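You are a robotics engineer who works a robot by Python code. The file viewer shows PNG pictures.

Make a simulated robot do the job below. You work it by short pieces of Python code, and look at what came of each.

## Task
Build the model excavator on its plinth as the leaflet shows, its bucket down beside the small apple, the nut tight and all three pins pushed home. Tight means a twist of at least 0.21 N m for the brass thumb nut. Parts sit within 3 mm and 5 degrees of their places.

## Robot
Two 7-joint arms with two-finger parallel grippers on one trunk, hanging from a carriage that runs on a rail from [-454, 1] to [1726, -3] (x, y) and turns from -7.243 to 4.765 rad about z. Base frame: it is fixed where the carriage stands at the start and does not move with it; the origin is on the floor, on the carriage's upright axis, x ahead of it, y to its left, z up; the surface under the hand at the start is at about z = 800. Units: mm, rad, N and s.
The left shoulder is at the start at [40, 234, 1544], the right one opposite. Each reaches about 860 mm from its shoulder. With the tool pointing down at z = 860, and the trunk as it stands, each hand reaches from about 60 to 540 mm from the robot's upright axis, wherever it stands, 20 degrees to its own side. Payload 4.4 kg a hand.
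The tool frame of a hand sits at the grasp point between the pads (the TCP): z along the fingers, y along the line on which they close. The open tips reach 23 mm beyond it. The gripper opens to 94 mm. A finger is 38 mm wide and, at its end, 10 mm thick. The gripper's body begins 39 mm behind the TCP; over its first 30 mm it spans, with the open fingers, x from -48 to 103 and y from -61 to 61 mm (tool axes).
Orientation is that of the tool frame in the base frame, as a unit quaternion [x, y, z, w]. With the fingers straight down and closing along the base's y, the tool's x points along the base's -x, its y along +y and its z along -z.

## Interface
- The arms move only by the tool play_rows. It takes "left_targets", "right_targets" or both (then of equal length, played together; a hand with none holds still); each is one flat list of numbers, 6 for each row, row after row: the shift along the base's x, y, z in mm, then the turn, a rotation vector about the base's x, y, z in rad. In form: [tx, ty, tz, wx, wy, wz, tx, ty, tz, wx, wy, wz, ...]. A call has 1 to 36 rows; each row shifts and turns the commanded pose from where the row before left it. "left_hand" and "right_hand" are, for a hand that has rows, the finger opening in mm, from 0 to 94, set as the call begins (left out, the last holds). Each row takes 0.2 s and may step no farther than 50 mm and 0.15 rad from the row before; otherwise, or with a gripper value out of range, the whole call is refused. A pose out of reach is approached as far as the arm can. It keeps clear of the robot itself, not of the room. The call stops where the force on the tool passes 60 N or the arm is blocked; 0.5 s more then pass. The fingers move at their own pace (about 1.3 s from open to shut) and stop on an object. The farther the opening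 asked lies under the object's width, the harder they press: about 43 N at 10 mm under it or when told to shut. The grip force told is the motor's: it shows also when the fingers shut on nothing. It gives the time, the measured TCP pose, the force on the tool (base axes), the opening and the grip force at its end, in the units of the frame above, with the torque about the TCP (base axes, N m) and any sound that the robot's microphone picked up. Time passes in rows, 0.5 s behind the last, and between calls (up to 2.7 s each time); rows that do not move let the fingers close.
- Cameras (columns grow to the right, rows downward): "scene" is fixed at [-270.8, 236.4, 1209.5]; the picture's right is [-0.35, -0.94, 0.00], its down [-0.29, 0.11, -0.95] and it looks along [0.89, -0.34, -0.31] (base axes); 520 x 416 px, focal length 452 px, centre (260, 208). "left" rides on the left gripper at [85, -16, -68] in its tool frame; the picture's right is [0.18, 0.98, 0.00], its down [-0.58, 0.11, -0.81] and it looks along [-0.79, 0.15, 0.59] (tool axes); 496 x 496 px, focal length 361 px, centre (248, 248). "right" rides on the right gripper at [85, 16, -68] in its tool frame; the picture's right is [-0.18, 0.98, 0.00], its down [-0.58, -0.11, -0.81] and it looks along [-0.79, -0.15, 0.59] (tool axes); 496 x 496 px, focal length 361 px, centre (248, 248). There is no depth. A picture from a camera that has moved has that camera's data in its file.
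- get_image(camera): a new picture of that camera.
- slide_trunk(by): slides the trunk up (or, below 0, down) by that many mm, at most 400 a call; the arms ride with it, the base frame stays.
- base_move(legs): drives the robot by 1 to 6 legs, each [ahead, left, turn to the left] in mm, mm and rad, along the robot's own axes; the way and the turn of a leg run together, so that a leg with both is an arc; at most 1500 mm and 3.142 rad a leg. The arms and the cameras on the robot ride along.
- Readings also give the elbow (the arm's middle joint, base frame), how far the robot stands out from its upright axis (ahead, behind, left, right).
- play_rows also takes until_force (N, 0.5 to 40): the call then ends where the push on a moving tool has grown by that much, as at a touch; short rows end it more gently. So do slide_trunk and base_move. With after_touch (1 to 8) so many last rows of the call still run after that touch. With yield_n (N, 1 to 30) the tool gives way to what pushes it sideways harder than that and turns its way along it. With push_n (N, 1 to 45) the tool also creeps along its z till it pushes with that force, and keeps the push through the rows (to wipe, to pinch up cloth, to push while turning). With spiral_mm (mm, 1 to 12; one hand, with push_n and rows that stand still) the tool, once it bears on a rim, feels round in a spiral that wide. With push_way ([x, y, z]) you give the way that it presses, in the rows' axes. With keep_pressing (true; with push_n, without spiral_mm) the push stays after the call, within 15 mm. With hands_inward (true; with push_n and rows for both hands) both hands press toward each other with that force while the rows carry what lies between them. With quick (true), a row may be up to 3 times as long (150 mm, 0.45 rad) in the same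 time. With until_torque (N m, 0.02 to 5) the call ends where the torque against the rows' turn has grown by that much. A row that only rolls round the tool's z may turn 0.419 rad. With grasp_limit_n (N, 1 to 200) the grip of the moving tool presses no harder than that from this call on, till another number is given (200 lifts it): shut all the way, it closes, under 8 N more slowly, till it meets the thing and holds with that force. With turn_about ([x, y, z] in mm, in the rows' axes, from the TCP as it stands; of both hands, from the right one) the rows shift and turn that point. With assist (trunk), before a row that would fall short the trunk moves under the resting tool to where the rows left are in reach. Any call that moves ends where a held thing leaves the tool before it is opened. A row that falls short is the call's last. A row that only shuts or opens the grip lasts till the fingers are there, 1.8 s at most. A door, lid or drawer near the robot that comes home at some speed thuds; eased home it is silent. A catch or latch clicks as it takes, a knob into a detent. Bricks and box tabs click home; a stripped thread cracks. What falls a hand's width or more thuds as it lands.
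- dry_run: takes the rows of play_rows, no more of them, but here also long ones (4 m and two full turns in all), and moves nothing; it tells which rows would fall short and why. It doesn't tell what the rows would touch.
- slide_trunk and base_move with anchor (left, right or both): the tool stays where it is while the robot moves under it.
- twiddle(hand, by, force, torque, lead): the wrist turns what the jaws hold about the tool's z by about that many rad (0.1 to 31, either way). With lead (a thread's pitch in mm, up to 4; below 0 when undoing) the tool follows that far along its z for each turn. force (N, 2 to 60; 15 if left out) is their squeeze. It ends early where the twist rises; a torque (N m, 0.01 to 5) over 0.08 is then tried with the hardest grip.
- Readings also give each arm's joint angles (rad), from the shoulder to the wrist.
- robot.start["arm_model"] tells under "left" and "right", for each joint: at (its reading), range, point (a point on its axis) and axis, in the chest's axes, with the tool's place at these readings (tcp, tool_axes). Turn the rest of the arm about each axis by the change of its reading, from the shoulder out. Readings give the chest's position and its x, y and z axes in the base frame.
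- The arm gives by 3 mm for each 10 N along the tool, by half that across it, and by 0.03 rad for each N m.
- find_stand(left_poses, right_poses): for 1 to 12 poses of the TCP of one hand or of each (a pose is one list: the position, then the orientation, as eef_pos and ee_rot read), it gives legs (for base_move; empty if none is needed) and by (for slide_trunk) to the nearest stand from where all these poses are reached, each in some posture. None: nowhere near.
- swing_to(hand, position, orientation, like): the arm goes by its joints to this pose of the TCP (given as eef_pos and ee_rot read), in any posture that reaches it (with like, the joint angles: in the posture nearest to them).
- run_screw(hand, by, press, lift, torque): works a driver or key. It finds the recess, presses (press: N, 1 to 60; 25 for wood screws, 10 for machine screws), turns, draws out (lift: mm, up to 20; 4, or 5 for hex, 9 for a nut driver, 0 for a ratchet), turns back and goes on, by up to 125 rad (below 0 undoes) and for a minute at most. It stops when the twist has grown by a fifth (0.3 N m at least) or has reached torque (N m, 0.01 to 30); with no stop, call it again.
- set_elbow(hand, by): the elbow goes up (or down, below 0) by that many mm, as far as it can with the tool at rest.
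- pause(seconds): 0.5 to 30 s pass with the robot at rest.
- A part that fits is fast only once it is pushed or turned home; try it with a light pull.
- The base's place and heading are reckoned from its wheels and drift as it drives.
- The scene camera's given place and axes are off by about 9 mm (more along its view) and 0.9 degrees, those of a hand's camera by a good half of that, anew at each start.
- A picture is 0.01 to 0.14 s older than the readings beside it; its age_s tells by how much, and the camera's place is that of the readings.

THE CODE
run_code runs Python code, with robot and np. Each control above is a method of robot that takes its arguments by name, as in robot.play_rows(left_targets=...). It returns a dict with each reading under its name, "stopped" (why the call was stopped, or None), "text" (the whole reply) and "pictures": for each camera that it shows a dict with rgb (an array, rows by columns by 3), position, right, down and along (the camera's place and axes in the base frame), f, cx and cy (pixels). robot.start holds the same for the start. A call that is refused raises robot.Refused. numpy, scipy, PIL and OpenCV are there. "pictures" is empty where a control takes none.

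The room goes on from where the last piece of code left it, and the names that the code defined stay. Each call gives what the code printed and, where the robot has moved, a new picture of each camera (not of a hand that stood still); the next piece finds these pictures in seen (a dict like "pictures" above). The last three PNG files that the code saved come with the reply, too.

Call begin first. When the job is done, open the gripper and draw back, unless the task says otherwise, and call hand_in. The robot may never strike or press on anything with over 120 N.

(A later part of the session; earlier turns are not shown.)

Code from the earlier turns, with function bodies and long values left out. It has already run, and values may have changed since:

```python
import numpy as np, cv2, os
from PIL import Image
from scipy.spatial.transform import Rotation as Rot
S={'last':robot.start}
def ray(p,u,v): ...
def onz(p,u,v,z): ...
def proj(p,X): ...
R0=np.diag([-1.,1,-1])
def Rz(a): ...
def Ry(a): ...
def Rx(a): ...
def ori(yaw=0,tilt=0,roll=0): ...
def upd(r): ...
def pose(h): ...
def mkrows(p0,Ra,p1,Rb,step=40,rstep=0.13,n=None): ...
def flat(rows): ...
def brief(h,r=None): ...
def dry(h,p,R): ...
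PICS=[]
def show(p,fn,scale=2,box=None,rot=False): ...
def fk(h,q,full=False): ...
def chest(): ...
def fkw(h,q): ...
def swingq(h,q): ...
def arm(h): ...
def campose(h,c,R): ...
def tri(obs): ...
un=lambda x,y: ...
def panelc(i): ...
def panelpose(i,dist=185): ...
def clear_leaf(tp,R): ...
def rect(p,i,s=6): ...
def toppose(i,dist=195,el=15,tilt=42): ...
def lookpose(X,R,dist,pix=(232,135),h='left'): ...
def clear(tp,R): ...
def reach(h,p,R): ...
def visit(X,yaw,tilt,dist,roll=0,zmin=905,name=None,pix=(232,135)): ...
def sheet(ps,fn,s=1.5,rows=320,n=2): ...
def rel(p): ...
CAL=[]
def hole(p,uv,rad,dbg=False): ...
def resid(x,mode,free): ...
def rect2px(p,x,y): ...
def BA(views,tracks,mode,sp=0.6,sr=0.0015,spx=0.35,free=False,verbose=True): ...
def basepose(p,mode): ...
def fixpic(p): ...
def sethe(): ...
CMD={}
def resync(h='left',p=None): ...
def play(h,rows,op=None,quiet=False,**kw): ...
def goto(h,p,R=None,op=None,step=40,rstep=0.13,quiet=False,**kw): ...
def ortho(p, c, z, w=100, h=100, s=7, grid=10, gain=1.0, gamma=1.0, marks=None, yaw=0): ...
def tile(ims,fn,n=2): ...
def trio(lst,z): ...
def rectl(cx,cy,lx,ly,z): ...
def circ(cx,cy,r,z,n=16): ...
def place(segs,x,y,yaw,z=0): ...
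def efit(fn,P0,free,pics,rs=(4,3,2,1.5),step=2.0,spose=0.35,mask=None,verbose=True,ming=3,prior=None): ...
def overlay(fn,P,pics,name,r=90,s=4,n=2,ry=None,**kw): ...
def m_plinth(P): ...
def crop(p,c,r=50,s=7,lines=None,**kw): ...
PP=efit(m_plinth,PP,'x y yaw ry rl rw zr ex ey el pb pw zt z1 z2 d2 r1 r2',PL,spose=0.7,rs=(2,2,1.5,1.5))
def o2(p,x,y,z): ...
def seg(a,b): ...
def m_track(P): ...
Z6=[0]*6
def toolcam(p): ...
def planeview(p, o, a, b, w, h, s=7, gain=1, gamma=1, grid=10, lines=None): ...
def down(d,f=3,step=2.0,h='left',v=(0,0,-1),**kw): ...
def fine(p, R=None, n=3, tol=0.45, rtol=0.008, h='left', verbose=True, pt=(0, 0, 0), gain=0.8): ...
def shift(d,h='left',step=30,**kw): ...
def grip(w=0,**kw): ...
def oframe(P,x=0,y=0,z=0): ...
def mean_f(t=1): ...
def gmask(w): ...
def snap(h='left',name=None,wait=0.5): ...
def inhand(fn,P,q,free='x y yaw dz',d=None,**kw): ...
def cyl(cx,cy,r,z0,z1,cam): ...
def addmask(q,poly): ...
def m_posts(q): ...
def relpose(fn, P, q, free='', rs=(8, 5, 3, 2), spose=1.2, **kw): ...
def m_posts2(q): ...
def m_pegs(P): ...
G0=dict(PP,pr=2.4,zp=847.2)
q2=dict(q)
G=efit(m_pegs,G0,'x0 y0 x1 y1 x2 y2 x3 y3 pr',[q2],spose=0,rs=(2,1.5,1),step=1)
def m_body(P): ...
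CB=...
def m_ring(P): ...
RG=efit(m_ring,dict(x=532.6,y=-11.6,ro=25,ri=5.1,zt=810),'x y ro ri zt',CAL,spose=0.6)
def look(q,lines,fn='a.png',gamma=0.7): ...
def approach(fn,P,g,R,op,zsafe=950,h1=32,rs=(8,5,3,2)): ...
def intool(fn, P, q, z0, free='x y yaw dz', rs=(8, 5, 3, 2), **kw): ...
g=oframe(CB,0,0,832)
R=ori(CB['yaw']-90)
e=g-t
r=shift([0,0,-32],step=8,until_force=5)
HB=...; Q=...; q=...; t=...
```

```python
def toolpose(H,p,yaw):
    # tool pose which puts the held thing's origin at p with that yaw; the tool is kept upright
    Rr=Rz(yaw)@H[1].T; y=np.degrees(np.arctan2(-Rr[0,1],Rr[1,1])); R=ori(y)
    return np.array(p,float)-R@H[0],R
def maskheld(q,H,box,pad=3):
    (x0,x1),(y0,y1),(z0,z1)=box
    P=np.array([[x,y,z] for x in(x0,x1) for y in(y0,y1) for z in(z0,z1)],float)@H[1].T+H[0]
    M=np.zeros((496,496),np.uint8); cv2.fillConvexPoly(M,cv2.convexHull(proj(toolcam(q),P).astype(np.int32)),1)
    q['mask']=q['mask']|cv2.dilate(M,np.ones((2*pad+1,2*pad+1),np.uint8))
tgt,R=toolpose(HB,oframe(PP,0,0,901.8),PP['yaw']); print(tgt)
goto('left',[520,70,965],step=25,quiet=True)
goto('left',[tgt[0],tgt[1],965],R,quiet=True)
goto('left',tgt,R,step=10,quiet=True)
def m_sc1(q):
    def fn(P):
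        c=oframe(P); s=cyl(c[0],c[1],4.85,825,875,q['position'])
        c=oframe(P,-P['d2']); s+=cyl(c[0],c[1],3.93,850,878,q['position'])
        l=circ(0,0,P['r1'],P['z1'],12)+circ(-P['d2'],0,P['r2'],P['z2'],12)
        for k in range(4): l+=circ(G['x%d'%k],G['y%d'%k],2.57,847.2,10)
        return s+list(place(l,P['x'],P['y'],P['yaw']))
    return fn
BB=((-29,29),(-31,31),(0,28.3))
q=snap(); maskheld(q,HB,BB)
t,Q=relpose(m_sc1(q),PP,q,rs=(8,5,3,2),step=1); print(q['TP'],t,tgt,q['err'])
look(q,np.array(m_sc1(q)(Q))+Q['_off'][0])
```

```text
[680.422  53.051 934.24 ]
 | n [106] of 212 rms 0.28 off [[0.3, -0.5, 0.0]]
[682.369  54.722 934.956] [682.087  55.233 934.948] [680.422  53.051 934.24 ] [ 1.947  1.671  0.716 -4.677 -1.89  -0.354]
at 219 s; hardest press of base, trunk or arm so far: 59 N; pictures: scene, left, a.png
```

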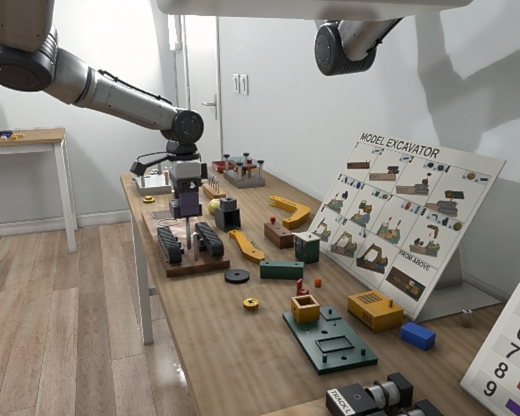

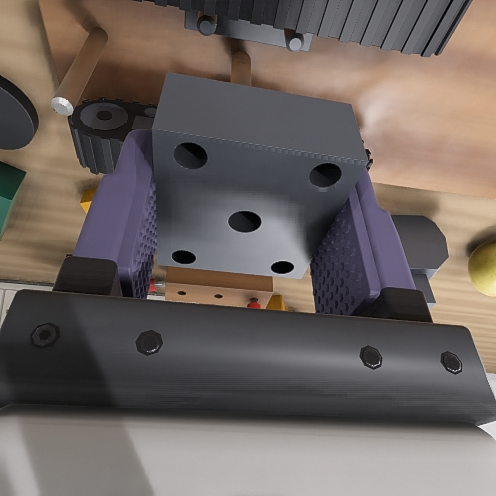

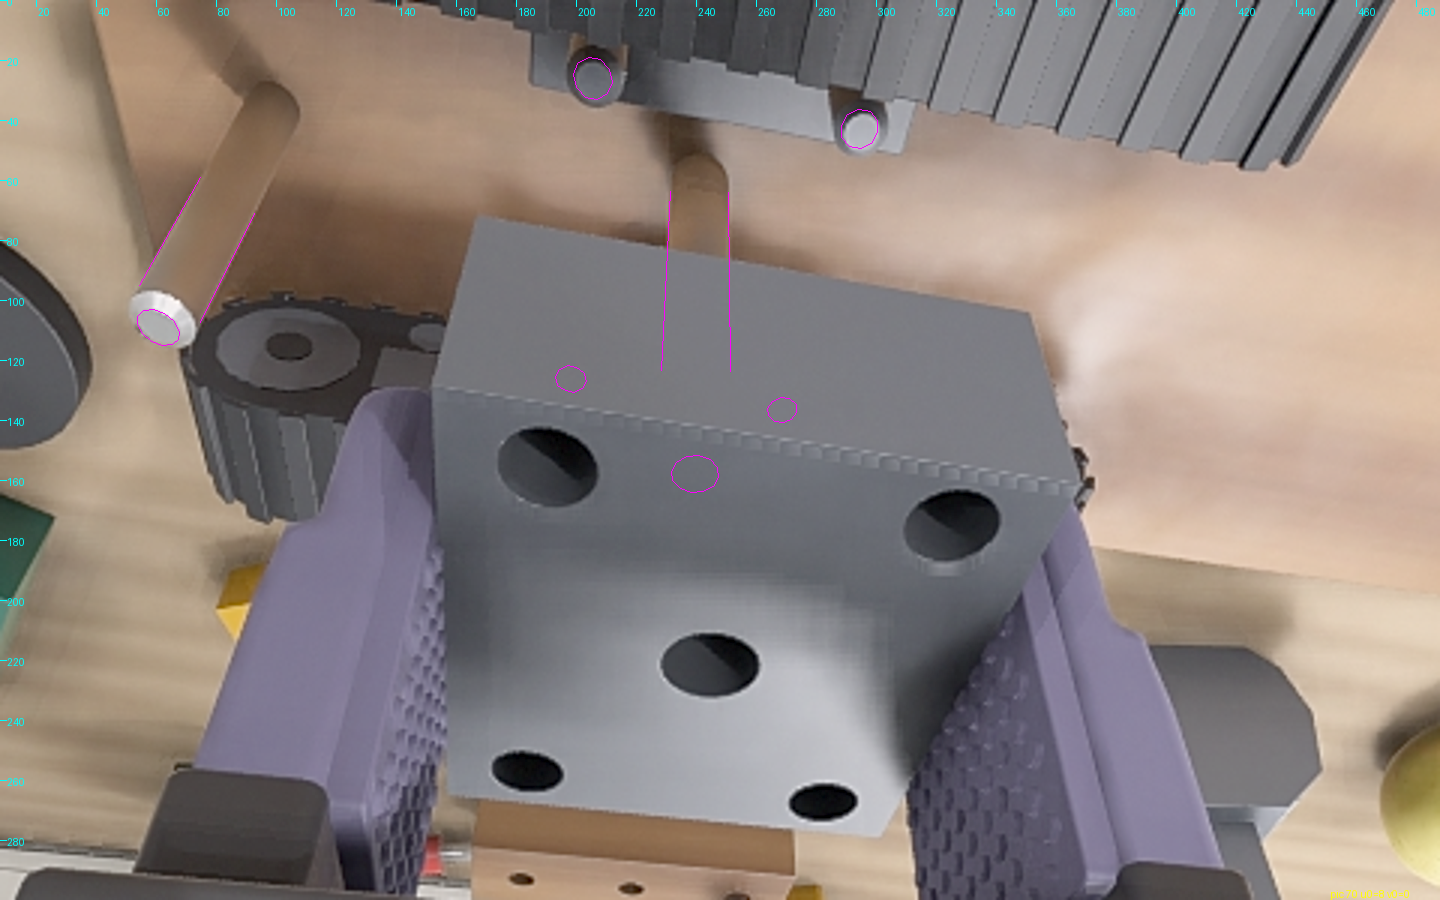

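```python
def servo(H,box,mk,P,xy,n=3,tol=0.3,dz=-0.7,rs=(8,5,3,2),pt=(0,0,0),yaw=None,extra=None):
    for k in range(n+1):
        q=snap(); maskheld(q,H,box)
        if extra: extra(q)
        t,Q=relpose(mk(q),P,q,rs=rs,step=1,verbose=False)
        o=t+q['TR']@(H[0]+H[1]@np.array(pt,float)); Ro=q['TR']@H[1]
        e=np.r_[np.array(xy[:2])-o[:2],0]; ye=0 if yaw is None else (yaw-np.degrees(np.arctan2(Ro[1,0],Ro[0,0]))+180)%360-180
        print('servo',k,'obj',o.round(2),'err',e[:2].round(2),'yawerr %.2f'%ye,'tilt',(q['TR'][:2,2]*1e3).round(0),'off',Q['_off'][0].round(1),'F',S['last']['left_mean force'])
        if (abs(e).max()<tol and abs(ye)<0.35) or k==n: break
        w=np.array([0,0,np.radians(ye)]) if abs(ye)>0.25 else np.zeros(3)
        e[2]=dz; play('left',[list(e*[0.9,0.9,1]-np.cross(w,o-t))+list(w)],quiet=True)
    look(q,np.array(mk(q)(Q))+Q['_off'][0]); return q,o
q,o=servo(HB,BB,m_sc1,PP,oframe(PP),yaw=PP['yaw'])
r=down(30,3,step=1.5)
mean_f()
```

```text
servo 0 obj [682.2   56.69 902.32] err [-1.67 -2.01] yawerr 0.02 tilt [ 2. -5.] off [ 0.3 -0.5  0.1] F [-0.05, 0.12, -0.49]
servo 1 obj [680.7   54.35 901.3 ] err [-0.18  0.33] yawerr -0.01 tilt [-5. -1.] off [ 0.3 -0.3 -0. ] F [0.07, -0.09, -0.5]
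servo 2 obj [680.68  54.51 901.31] err [-0.16  0.17] yawerr -0.02 tilt [-5. -1.] off [ 0.3 -0.2 -0. ] F [0.04, 0.38, -0.84]
left p [681.2  52.4 904.3] yaw -89.8 z [-0.004 -0.001 -1.   ] F [0.0, -0.2, -1.8] T [0.01, -0.02, 0.02] w 57.1 gf 42.6 | stop: None 
meanF [0.01, -0.22, -0.29] T [-0.02, -0.02, 0.04] w 57.1 gf 42.9
at 227 s; hardest press of base, trunk or arm so far: 59 N; pictures: scene, left, a.png
```

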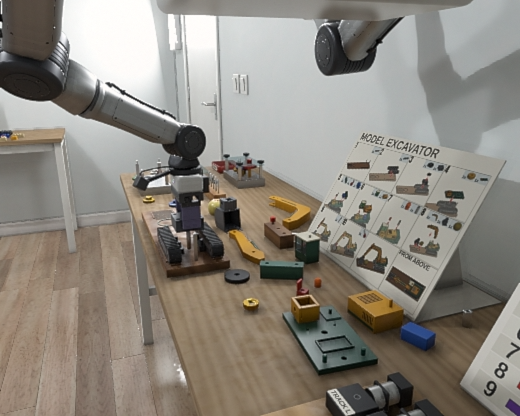

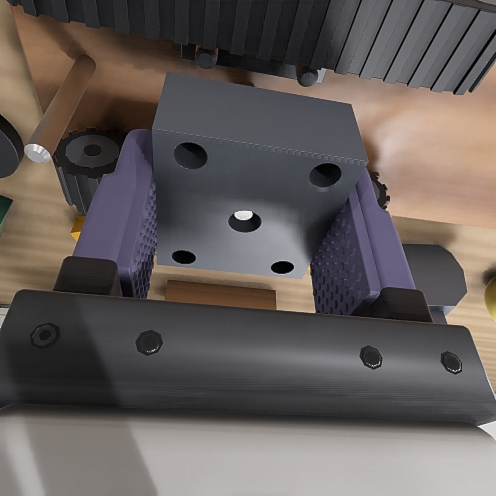

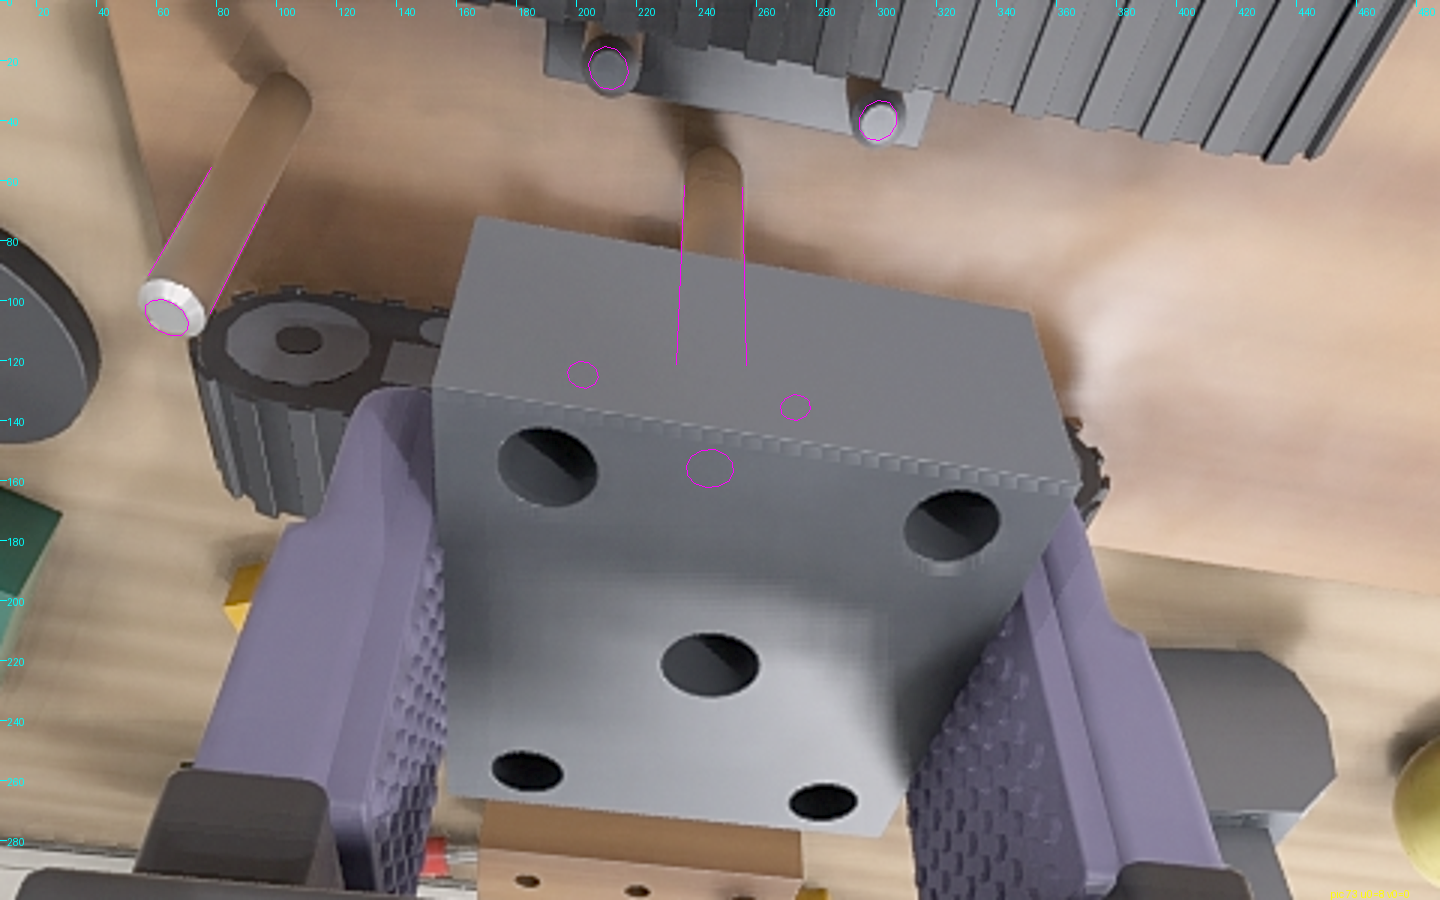

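```python
r=down(45,4,step=1.5)
mean_f(); q=snap(); print(q['TP'],'bottom z',q['TP'][2]-HB[0][2])
```

```text
left p [680.2  51.1 876.7] yaw -90.0 z [-0.007 -0.001 -1.   ] F [0.0, 0.6, 0.3] T [-0.04, 0.01, -0.01] w 57.1 gf 42.4 | stop: stopped in row 20 (left hand): the force on the tool changed by as much as was asked; the commanded pose now lies on the row's line, as far along as the tool got 
   !! ["stopped in row 20 (left hand): the force on the tool changed by as much as was asked; the commanded pose now lies on the row's line, as far along as the tool got"]
meanF [-0.71, -0.28, 0.38] T [-0.05, 0.05, -0.01] w 57.1 gf 43.0
[681.117  52.795 877.806] bottom z 845.3662264723289
at 233 s; hardest press of base, trunk or arm so far: 59 N; pictures: scene, left
```

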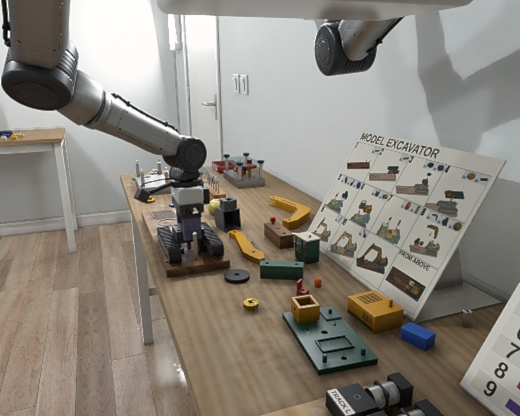

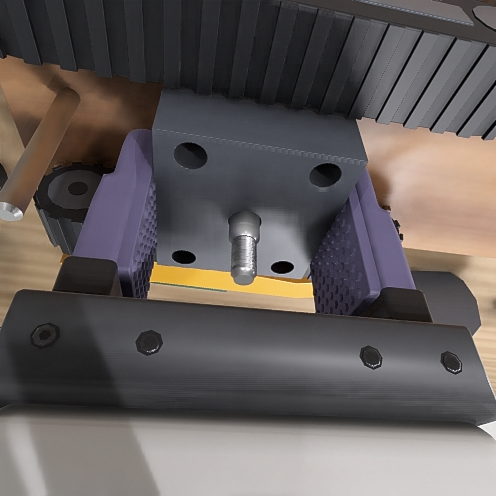

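```python
def wiggle(a=0.6,w=0.012,f=6,cyc=1,**kw):
    rows=[]
    for c in range(cyc):
        for v in([a,0,0,0,0,0],[-2*a,0,0,0,0,0],[a,0,0,0,0,0],[0,0,0,0,0,w],[0,0,0,0,0,-2*w],[0,0,0,0,0,w],[0,a,0,0,0,0],[0,-2*a,0,0,0,0],[0,a,0,0,0,0]):
            rows+=[v,Z6]
    return play('left',rows[:36],push_n=f,**kw)
r=wiggle(0.7,0.012,6)
mean_f(); q=snap(); print(q['TP'],'bottom z',q['TP'][2]-HB[0][2])
```

```text
left p [682.2  51.3 865.1] yaw -89.9 z [-0.001 -0.001 -1.   ] F [-2.4, 1.2, 5.4] T [-0.01, -0.06, -0.07] w 57.1 gf 43.0 | stop: None 
meanF [-2.12, 0.44, 5.55] T [0.01, 0.02, -0.04] w 57.1 gf 43.0
[681.81   52.247 865.452] bottom z 833.0116882684831
at 238 s; hardest press of base, trunk or arm so far: 59 N; pictures: scene, left
```

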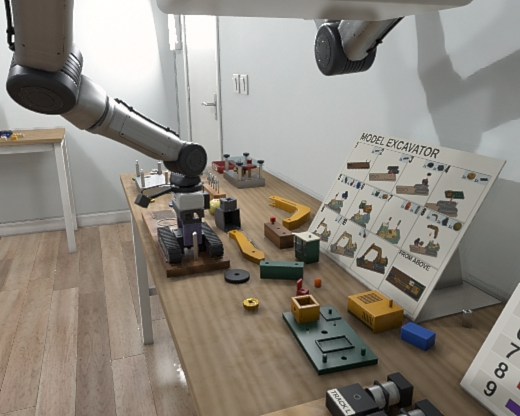

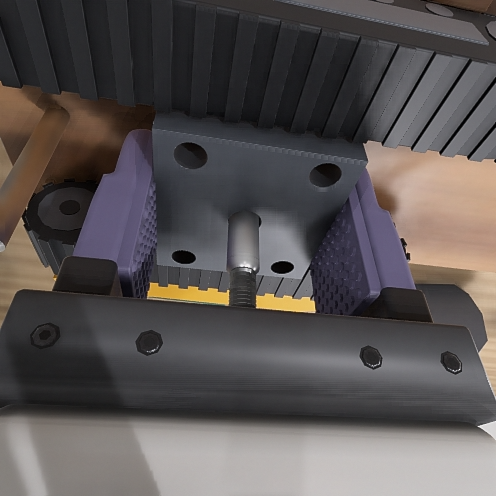

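```python
def release(op,up=45,step=8):
    grip(op,quiet=True); return shift([0,0,up],step=step,quiet=True,until_force=6) if False else shift([0,0,up],step=step,quiet=True)
def pickup(fn,P,g,R,op,zsafe=950,h1=32,lift=50,rs=(8,5,3,2),free='x y yaw dz',**kw):
    q,t=approach(fn,P,g,R,op,zsafe,h1,rs)
    e=g-t; e[2]=0
    assert np.linalg.norm(e)<5,e
    shift(e,quiet=True)
    r=shift([0,0,-(h1-4)],step=8,until_force=5,quiet=True)
    if r['stopped']: return None,None
    q=snap(); t,Q=relpose(fn,P,q,rs=rs); print('low',q['TP'],t,g)
    e=g-t; e[2]=g[2]-(q['TP'][2]+t[2]-0.6)/2
    assert np.linalg.norm(e[:2])<4,e
    r=shift(e,step=1.5,until_force=5,quiet=True)
    if r['stopped']: return None,None
    grip(0,**kw); q1=snap()
    shift([0,0,lift],step=15,quiet=True); mean_f(); q=snap()
    return intool(fn,P,q,np.array([g[0],g[1],q1['TP'][2]]),free,rs)
release(68,70)
g=oframe(RG,0,0,825); R=ori(-90)
HR,Q=pickup(m_ring,RG,g,R,66,free='x y dz')
```

```text
| n [75] of 76 rms 0.29 off [[0.9, -1.0, -0.5]]
hover [531.629 -11.805 856.894] [530.684 -10.815 857.388] [532.507 -11.576 825.   ]
 | n [76] of 76 rms 0.29 off [[1.1, -0.9, -0.3]]
low [533.423 -12.249 827.962] [532.296 -11.377 828.239] [532.507 -11.576 825.   ]
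left p [533.1 -11.3 825.3] yaw -89.9 z [ 0.    -0.003 -1.   ] F [-0.6, -0.2, -0.3] T [0.02, -0.03, -0.01] w 50.5 gf 42.8 | stop: None 
meanF [-0.09, 0.08, -0.36] T [0.0, -0.02, 0.02] w 50.5 gf 42.7
x=535.07(0.05) y=-12.93(0.11) dz=47.80(0.12) | n [55] of 76 rms 0.29 off [[-0.0, -0.0, -0.0]]
in tool [-2.022  0.226 26.62 ] rot [ 0.209 -0.089 89.86 ]
at 253 s; hardest press of base, trunk or arm so far: 59 N; pictures: scene, left, a.png
```

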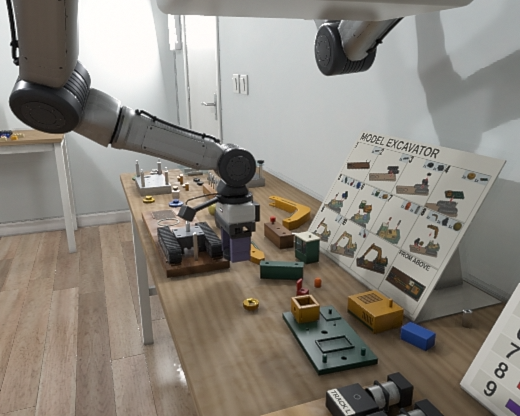

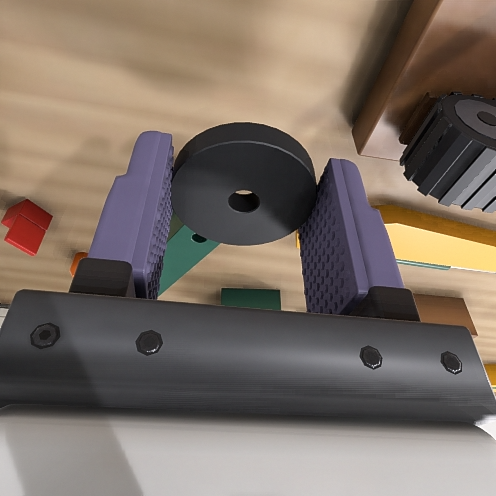

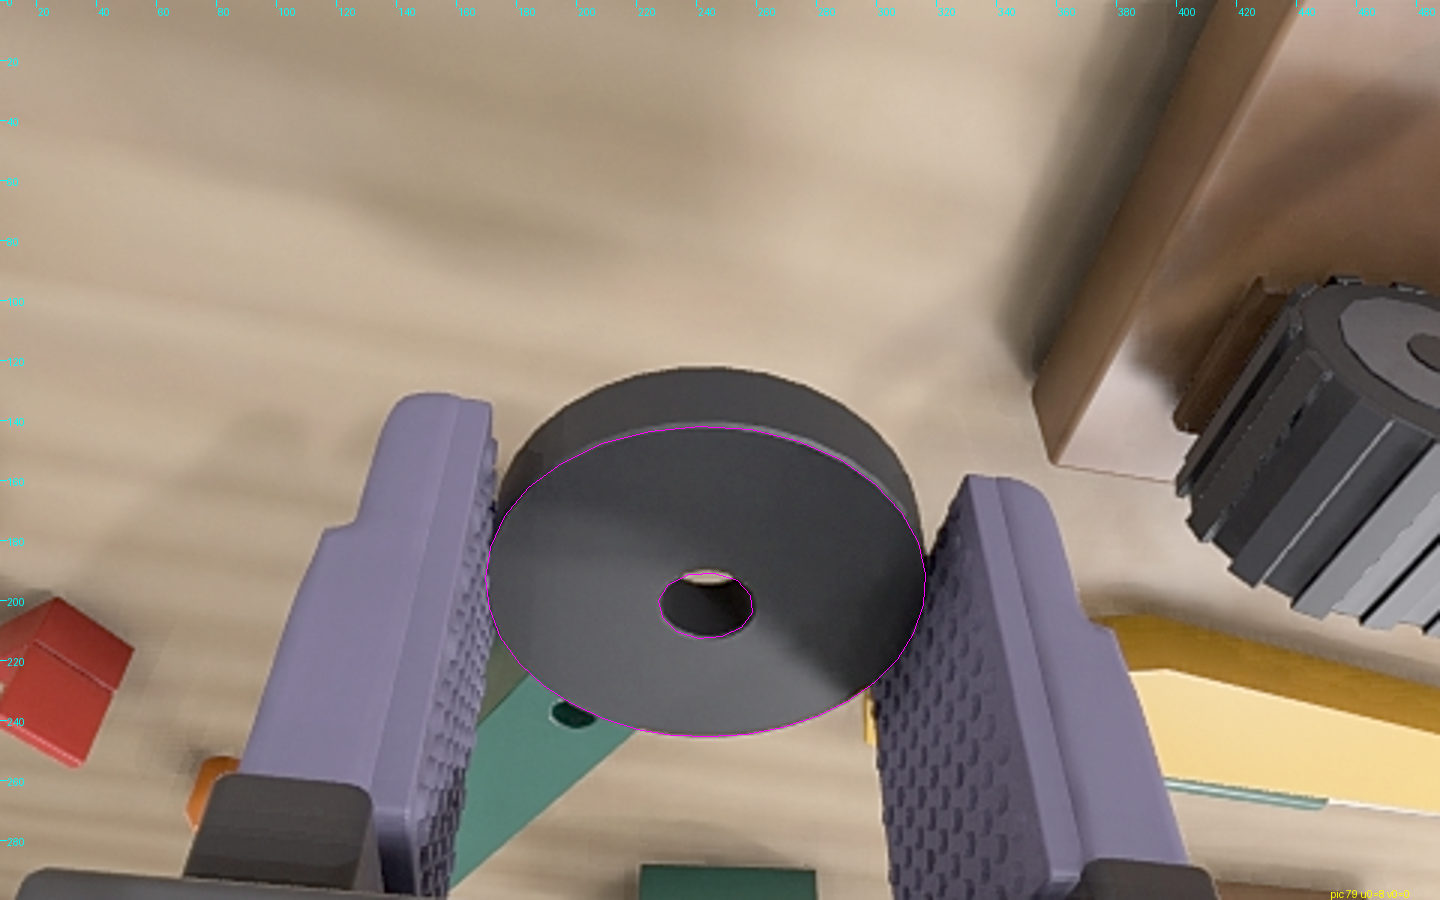

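```python
q=PICS[-1]
Q=efit(m_ring,dict(Q,dz=q['TP'][2]-825.0,y=Q['y']+1.5),'x y',[q],spose=0,rs=(5,3,2))
HR=(q['TR'].T@(oframe(Q,0,0,800+Q['dz'])-q['TP']),HR[1]); print(HR[0])
tgt,R=toolpose(HR,oframe(PP,0,0,902),0)
goto('left',[533,-11,955],step=25,quiet=True)
goto('left',[tgt[0],tgt[1],955],R,quiet=True)
goto('left',tgt,R,step=10,quiet=True)
def m_sc2(q):
    def fn(P):
        c=oframe(P); s=cyl(c[0],c[1],4.85,863,878,q['position'])
        c=oframe(P,-P['d2']); s+=cyl(c[0],c[1],3.93,860,878,q['position'])
        l=circ(-P['d2'],0,P['r2'],P['z2'],12)
        return s+list(place(l,P['x'],P['y'],P['yaw']))+list(m_body(dict(CB,x=P['x'],y=P['y'],yaw=P['yaw'],dz=33)))
    return fn
RB=((-22,22),(-22,22),(0,10))
q,o=servo(HR,RB,m_sc2,PP,oframe(PP))
r=down(48,3,step=1.5)
mean_f(); q=snap(); print(q['TP'],'bottom z',q['TP'][2]-HR[0][2])
```

```text
x=535.02(0.07) y=-11.64(0.05) | n [54] of 76 rms 0.51 off [[-0.0, 0.0, -0.0]]
[-0.733  0.18  25.002]
servo 0 obj [678.23  55.77 899.58] err [ 2.3  -1.09] yawerr 0.00 tilt [-1. -4.] off [ 0.8 -0.1  1.4] F [-0.08, 0.05, 0.14]
servo 1 obj [680.85  54.76 898.97] err [-0.32 -0.08] yawerr 0.00 tilt [-1. -2.] off [0.1 0.  1.3] F [-0.02, 0.07, -0.28]
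servo 2 obj [680.84  54.78 897.91] err [-0.31 -0.1 ] yawerr 0.00 tilt [-2. -3.] off [ 0.4 -0.4  1. ] F [-0.03, -0.2, -0.3]
servo 3 obj [680.9   54.8  897.96] err [-0.38 -0.12] yawerr 0.00 tilt [-2. -3.] off [ 0.5 -0.4  1. ] F [0.25, -0.2, -0.57]
left p [680.5  55.  888.1] yaw -89.9 z [-0.001 -0.001 -1.   ] F [-1.0, -0.7, -0.3] T [0.03, -0.02, 0.02] w 50.5 gf 43.1 | stop: stopped in row 27 (left hand): the force on the tool changed by as much as was asked; the commanded pose now lies on the row's line, as far along as the tool got 
   !! ["stopped in row 27 (left hand): the force on the tool changed by as much as was asked; the commanded pose now lies on the row's line, as far along as the tool got"]
meanF [-0.28, -0.11, 0.25] T [0.02, -0.02, -0.01] w 50.5 gf 43.4
[680.975  54.823 887.483] bottom z 862.4801615556129
at 268 s; hardest press of base, trunk or arm so far: 59 N; pictures: scene, left, a.png
```

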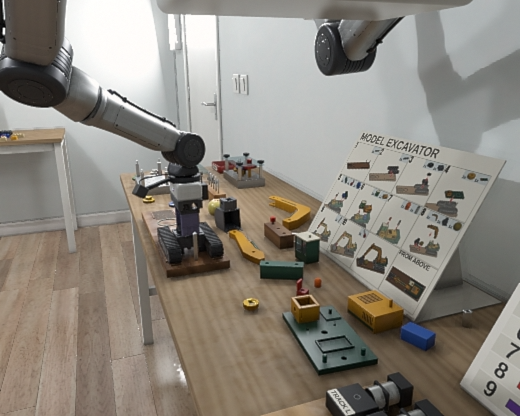

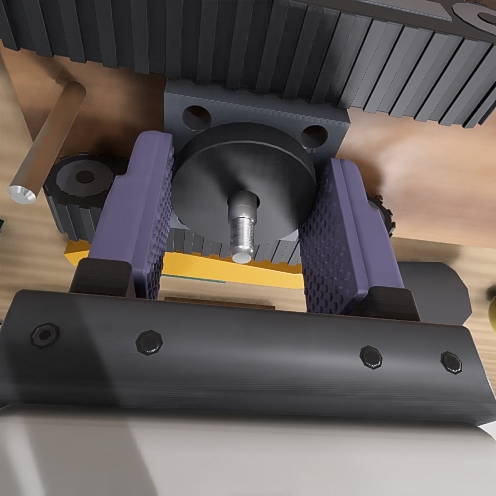

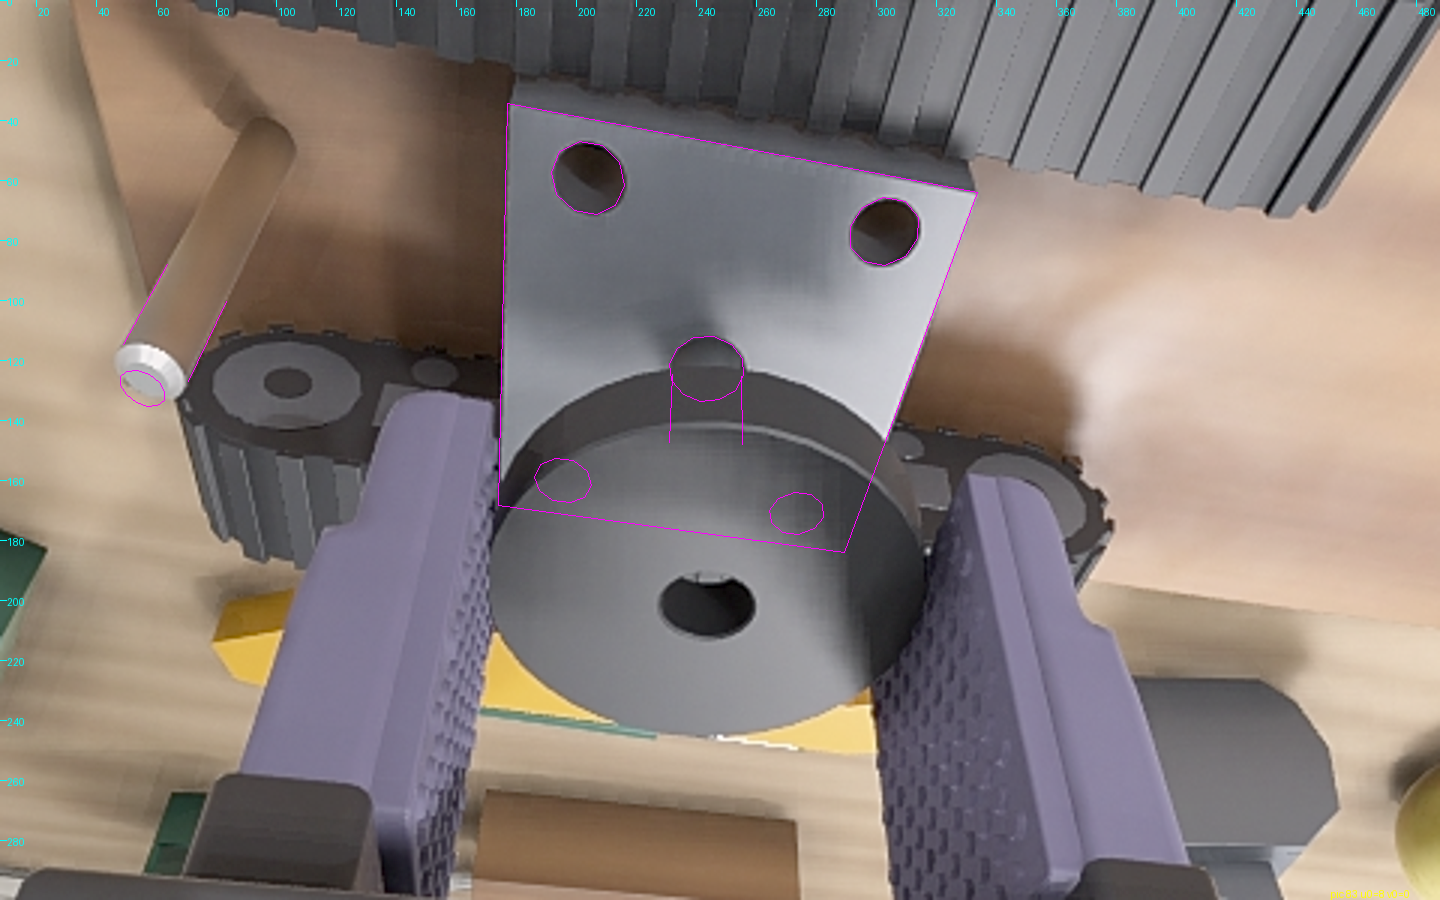

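```python
r=play('left',[Z6]*8,push_n=6); q=snap(); print(q['TP'],'bottom z',q['TP'][2]-HR[0][2])
release(62,60); 
goto('left',[640,50,960],ori(-40,0),op=94,quiet=True)
V=[]
V.append(visit((680,55,850),0,5,190,zmin=900))
V.append(visit((680,55,850),-90,-20,200,zmin=905))
V=[v for v in V if v]
Q=efit(m_plinth,PP,'',V,spose=1,rs=(3,2,1.5))
V2=[dict(v,position=v['position']-o) for v,o in zip(V,Q['_off'])]
def m_bodytop(P):
    s=[]
    for sx in(-1,1):
        for sy in(-1,1): s+=circ(sx*P['hx'],sy*P['hy'],P['rh'],P['zt'],10)
    return place(s+rectl(0,0,P['lx'],P['ly'],P['zt']),P['x'],P['y'],P['yaw'],P.get('dz',0))
B2=efit(m_bodytop,dict(CB,x=PP['x'],y=PP['y'],yaw=PP['yaw'],dz=33.5),'x y yaw dz',V2,spose=0.1)
R2=efit(m_ring,dict(RG,x=PP['x'],y=PP['y'],dz=62),'x y dz',V2,spose=0.1)
tile([crop(v,(680,55,855),110,4,lines=np.r_[m_bodytop(B2),m_ring(R2)],gamma=0.55,tick=20) for v in V2],'a.png')
```

```text
left p [680.6  54.8 888. ] yaw -89.9 z [-0.001 -0.001 -1.   ] F [-1.4, 1.3, 4.2] T [0.0, -0.03, 0.0] w 50.5 gf 43.0 | stop: None 
[681.159  54.669 887.445] bottom z 862.443115793405
pic 86 (680, 55, 850) 0 5 {'leaf': 245, 'wall': 453, 'z': 904} q [0.834, 0.374, -1.527, 1.529, 0.805, -1.302, 1.246]
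pic 87 (680, 55, 850) -90 -20 {'leaf': 266, 'wall': 380, 'z': 915} q [1.094, 0.15, -1.855, 1.274, 1.084, -1.464, -0.26]
 | n [211, 221] of 628 rms 0.36 off [[0.1, -0.2, -0.3], [0.3, -0.3, 0.1]]
x=681.01(0.08) y=54.83(0.07) yaw=0.11(0.04) dz=34.43(0.10) | n [129, 149] of 156 rms 0.22 off [[0.3, 0.1, 0.2], [-0.3, -0.1, -0.2]]
x=681.16(0.09) y=54.83(0.08) dz=62.58(0.13) | n [71, 74] of 76 rms 0.34 off [[0.1, 0.0, 0.1], [-0.1, -0.0, -0.1]]
at 281 s; hardest press of base, trunk or arm so far: 59 N; pictures: scene, left, a.png
```

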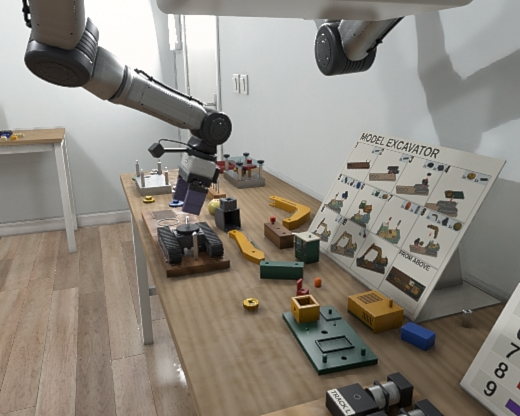

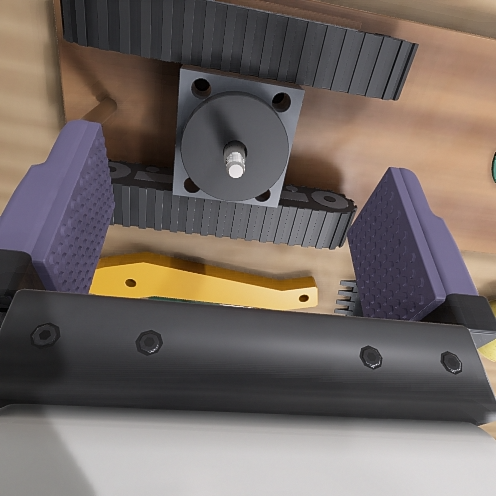

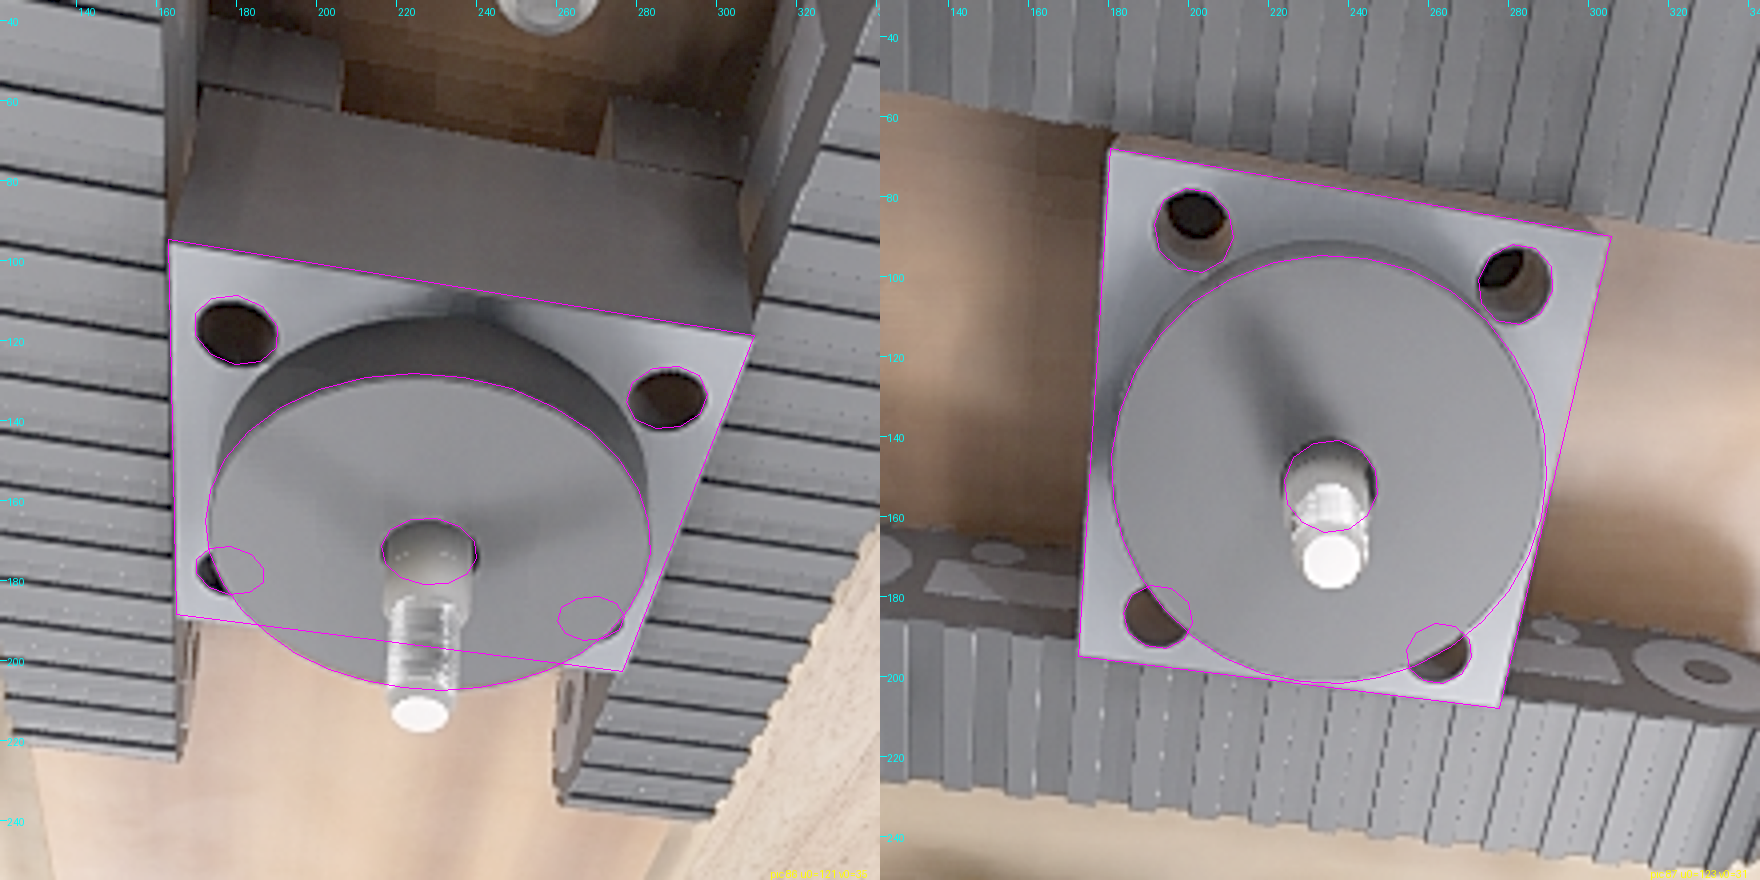

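```python
goto('left',[520,0,980],ori(-20,0),quiet=True)
DK=[]
for X,yaw,tilt,dist in [((300,-70,815),-60,-15,240),((290,-70,815),0,-5,240),((295,-70,815),60,-15,230),((295,-70,815),90,-30,225)]:
    p=visit(X,yaw,tilt,dist,zmin=890)
    if p: DK.append(p)
sheet(DK,'a.png',s=1.6,n=2)
tile([ortho(DK[-1],(285,-75),808,190,130,7.5,gamma=0.6)],'b.png',1)
```

```text
pic 88 (300, -70, 815) -60 -15 {'leaf': 159, 'wall': 276, 'z': 918} q [0.649, -0.023, -1.99, 1.871, 0.824, -1.723, 1.068]
pic 89 (290, -70, 815) 0 -5 {'leaf': 139, 'wall': 324, 'z': 916} q [0.361, 0.087, -1.85, 1.944, 0.412, -1.723, 1.943]
pic 90 (295, -70, 815) 60 -15 {'leaf': 126, 'wall': 268, 'z': 909} q [0.098, 0.201, -1.473, 1.965, 0.274, -1.552, 2.562]
pic 91 (295, -70, 815) 90 -30 {'leaf': 183, 'wall': 338, 'z': 901} q [-0.288, 0.314, -1.098, 2.065, 0.129, -1.192, 2.646]
at 293 s; hardest press of base, trunk or arm so far: 59 N; pictures: scene, left, a.png, b.png
```

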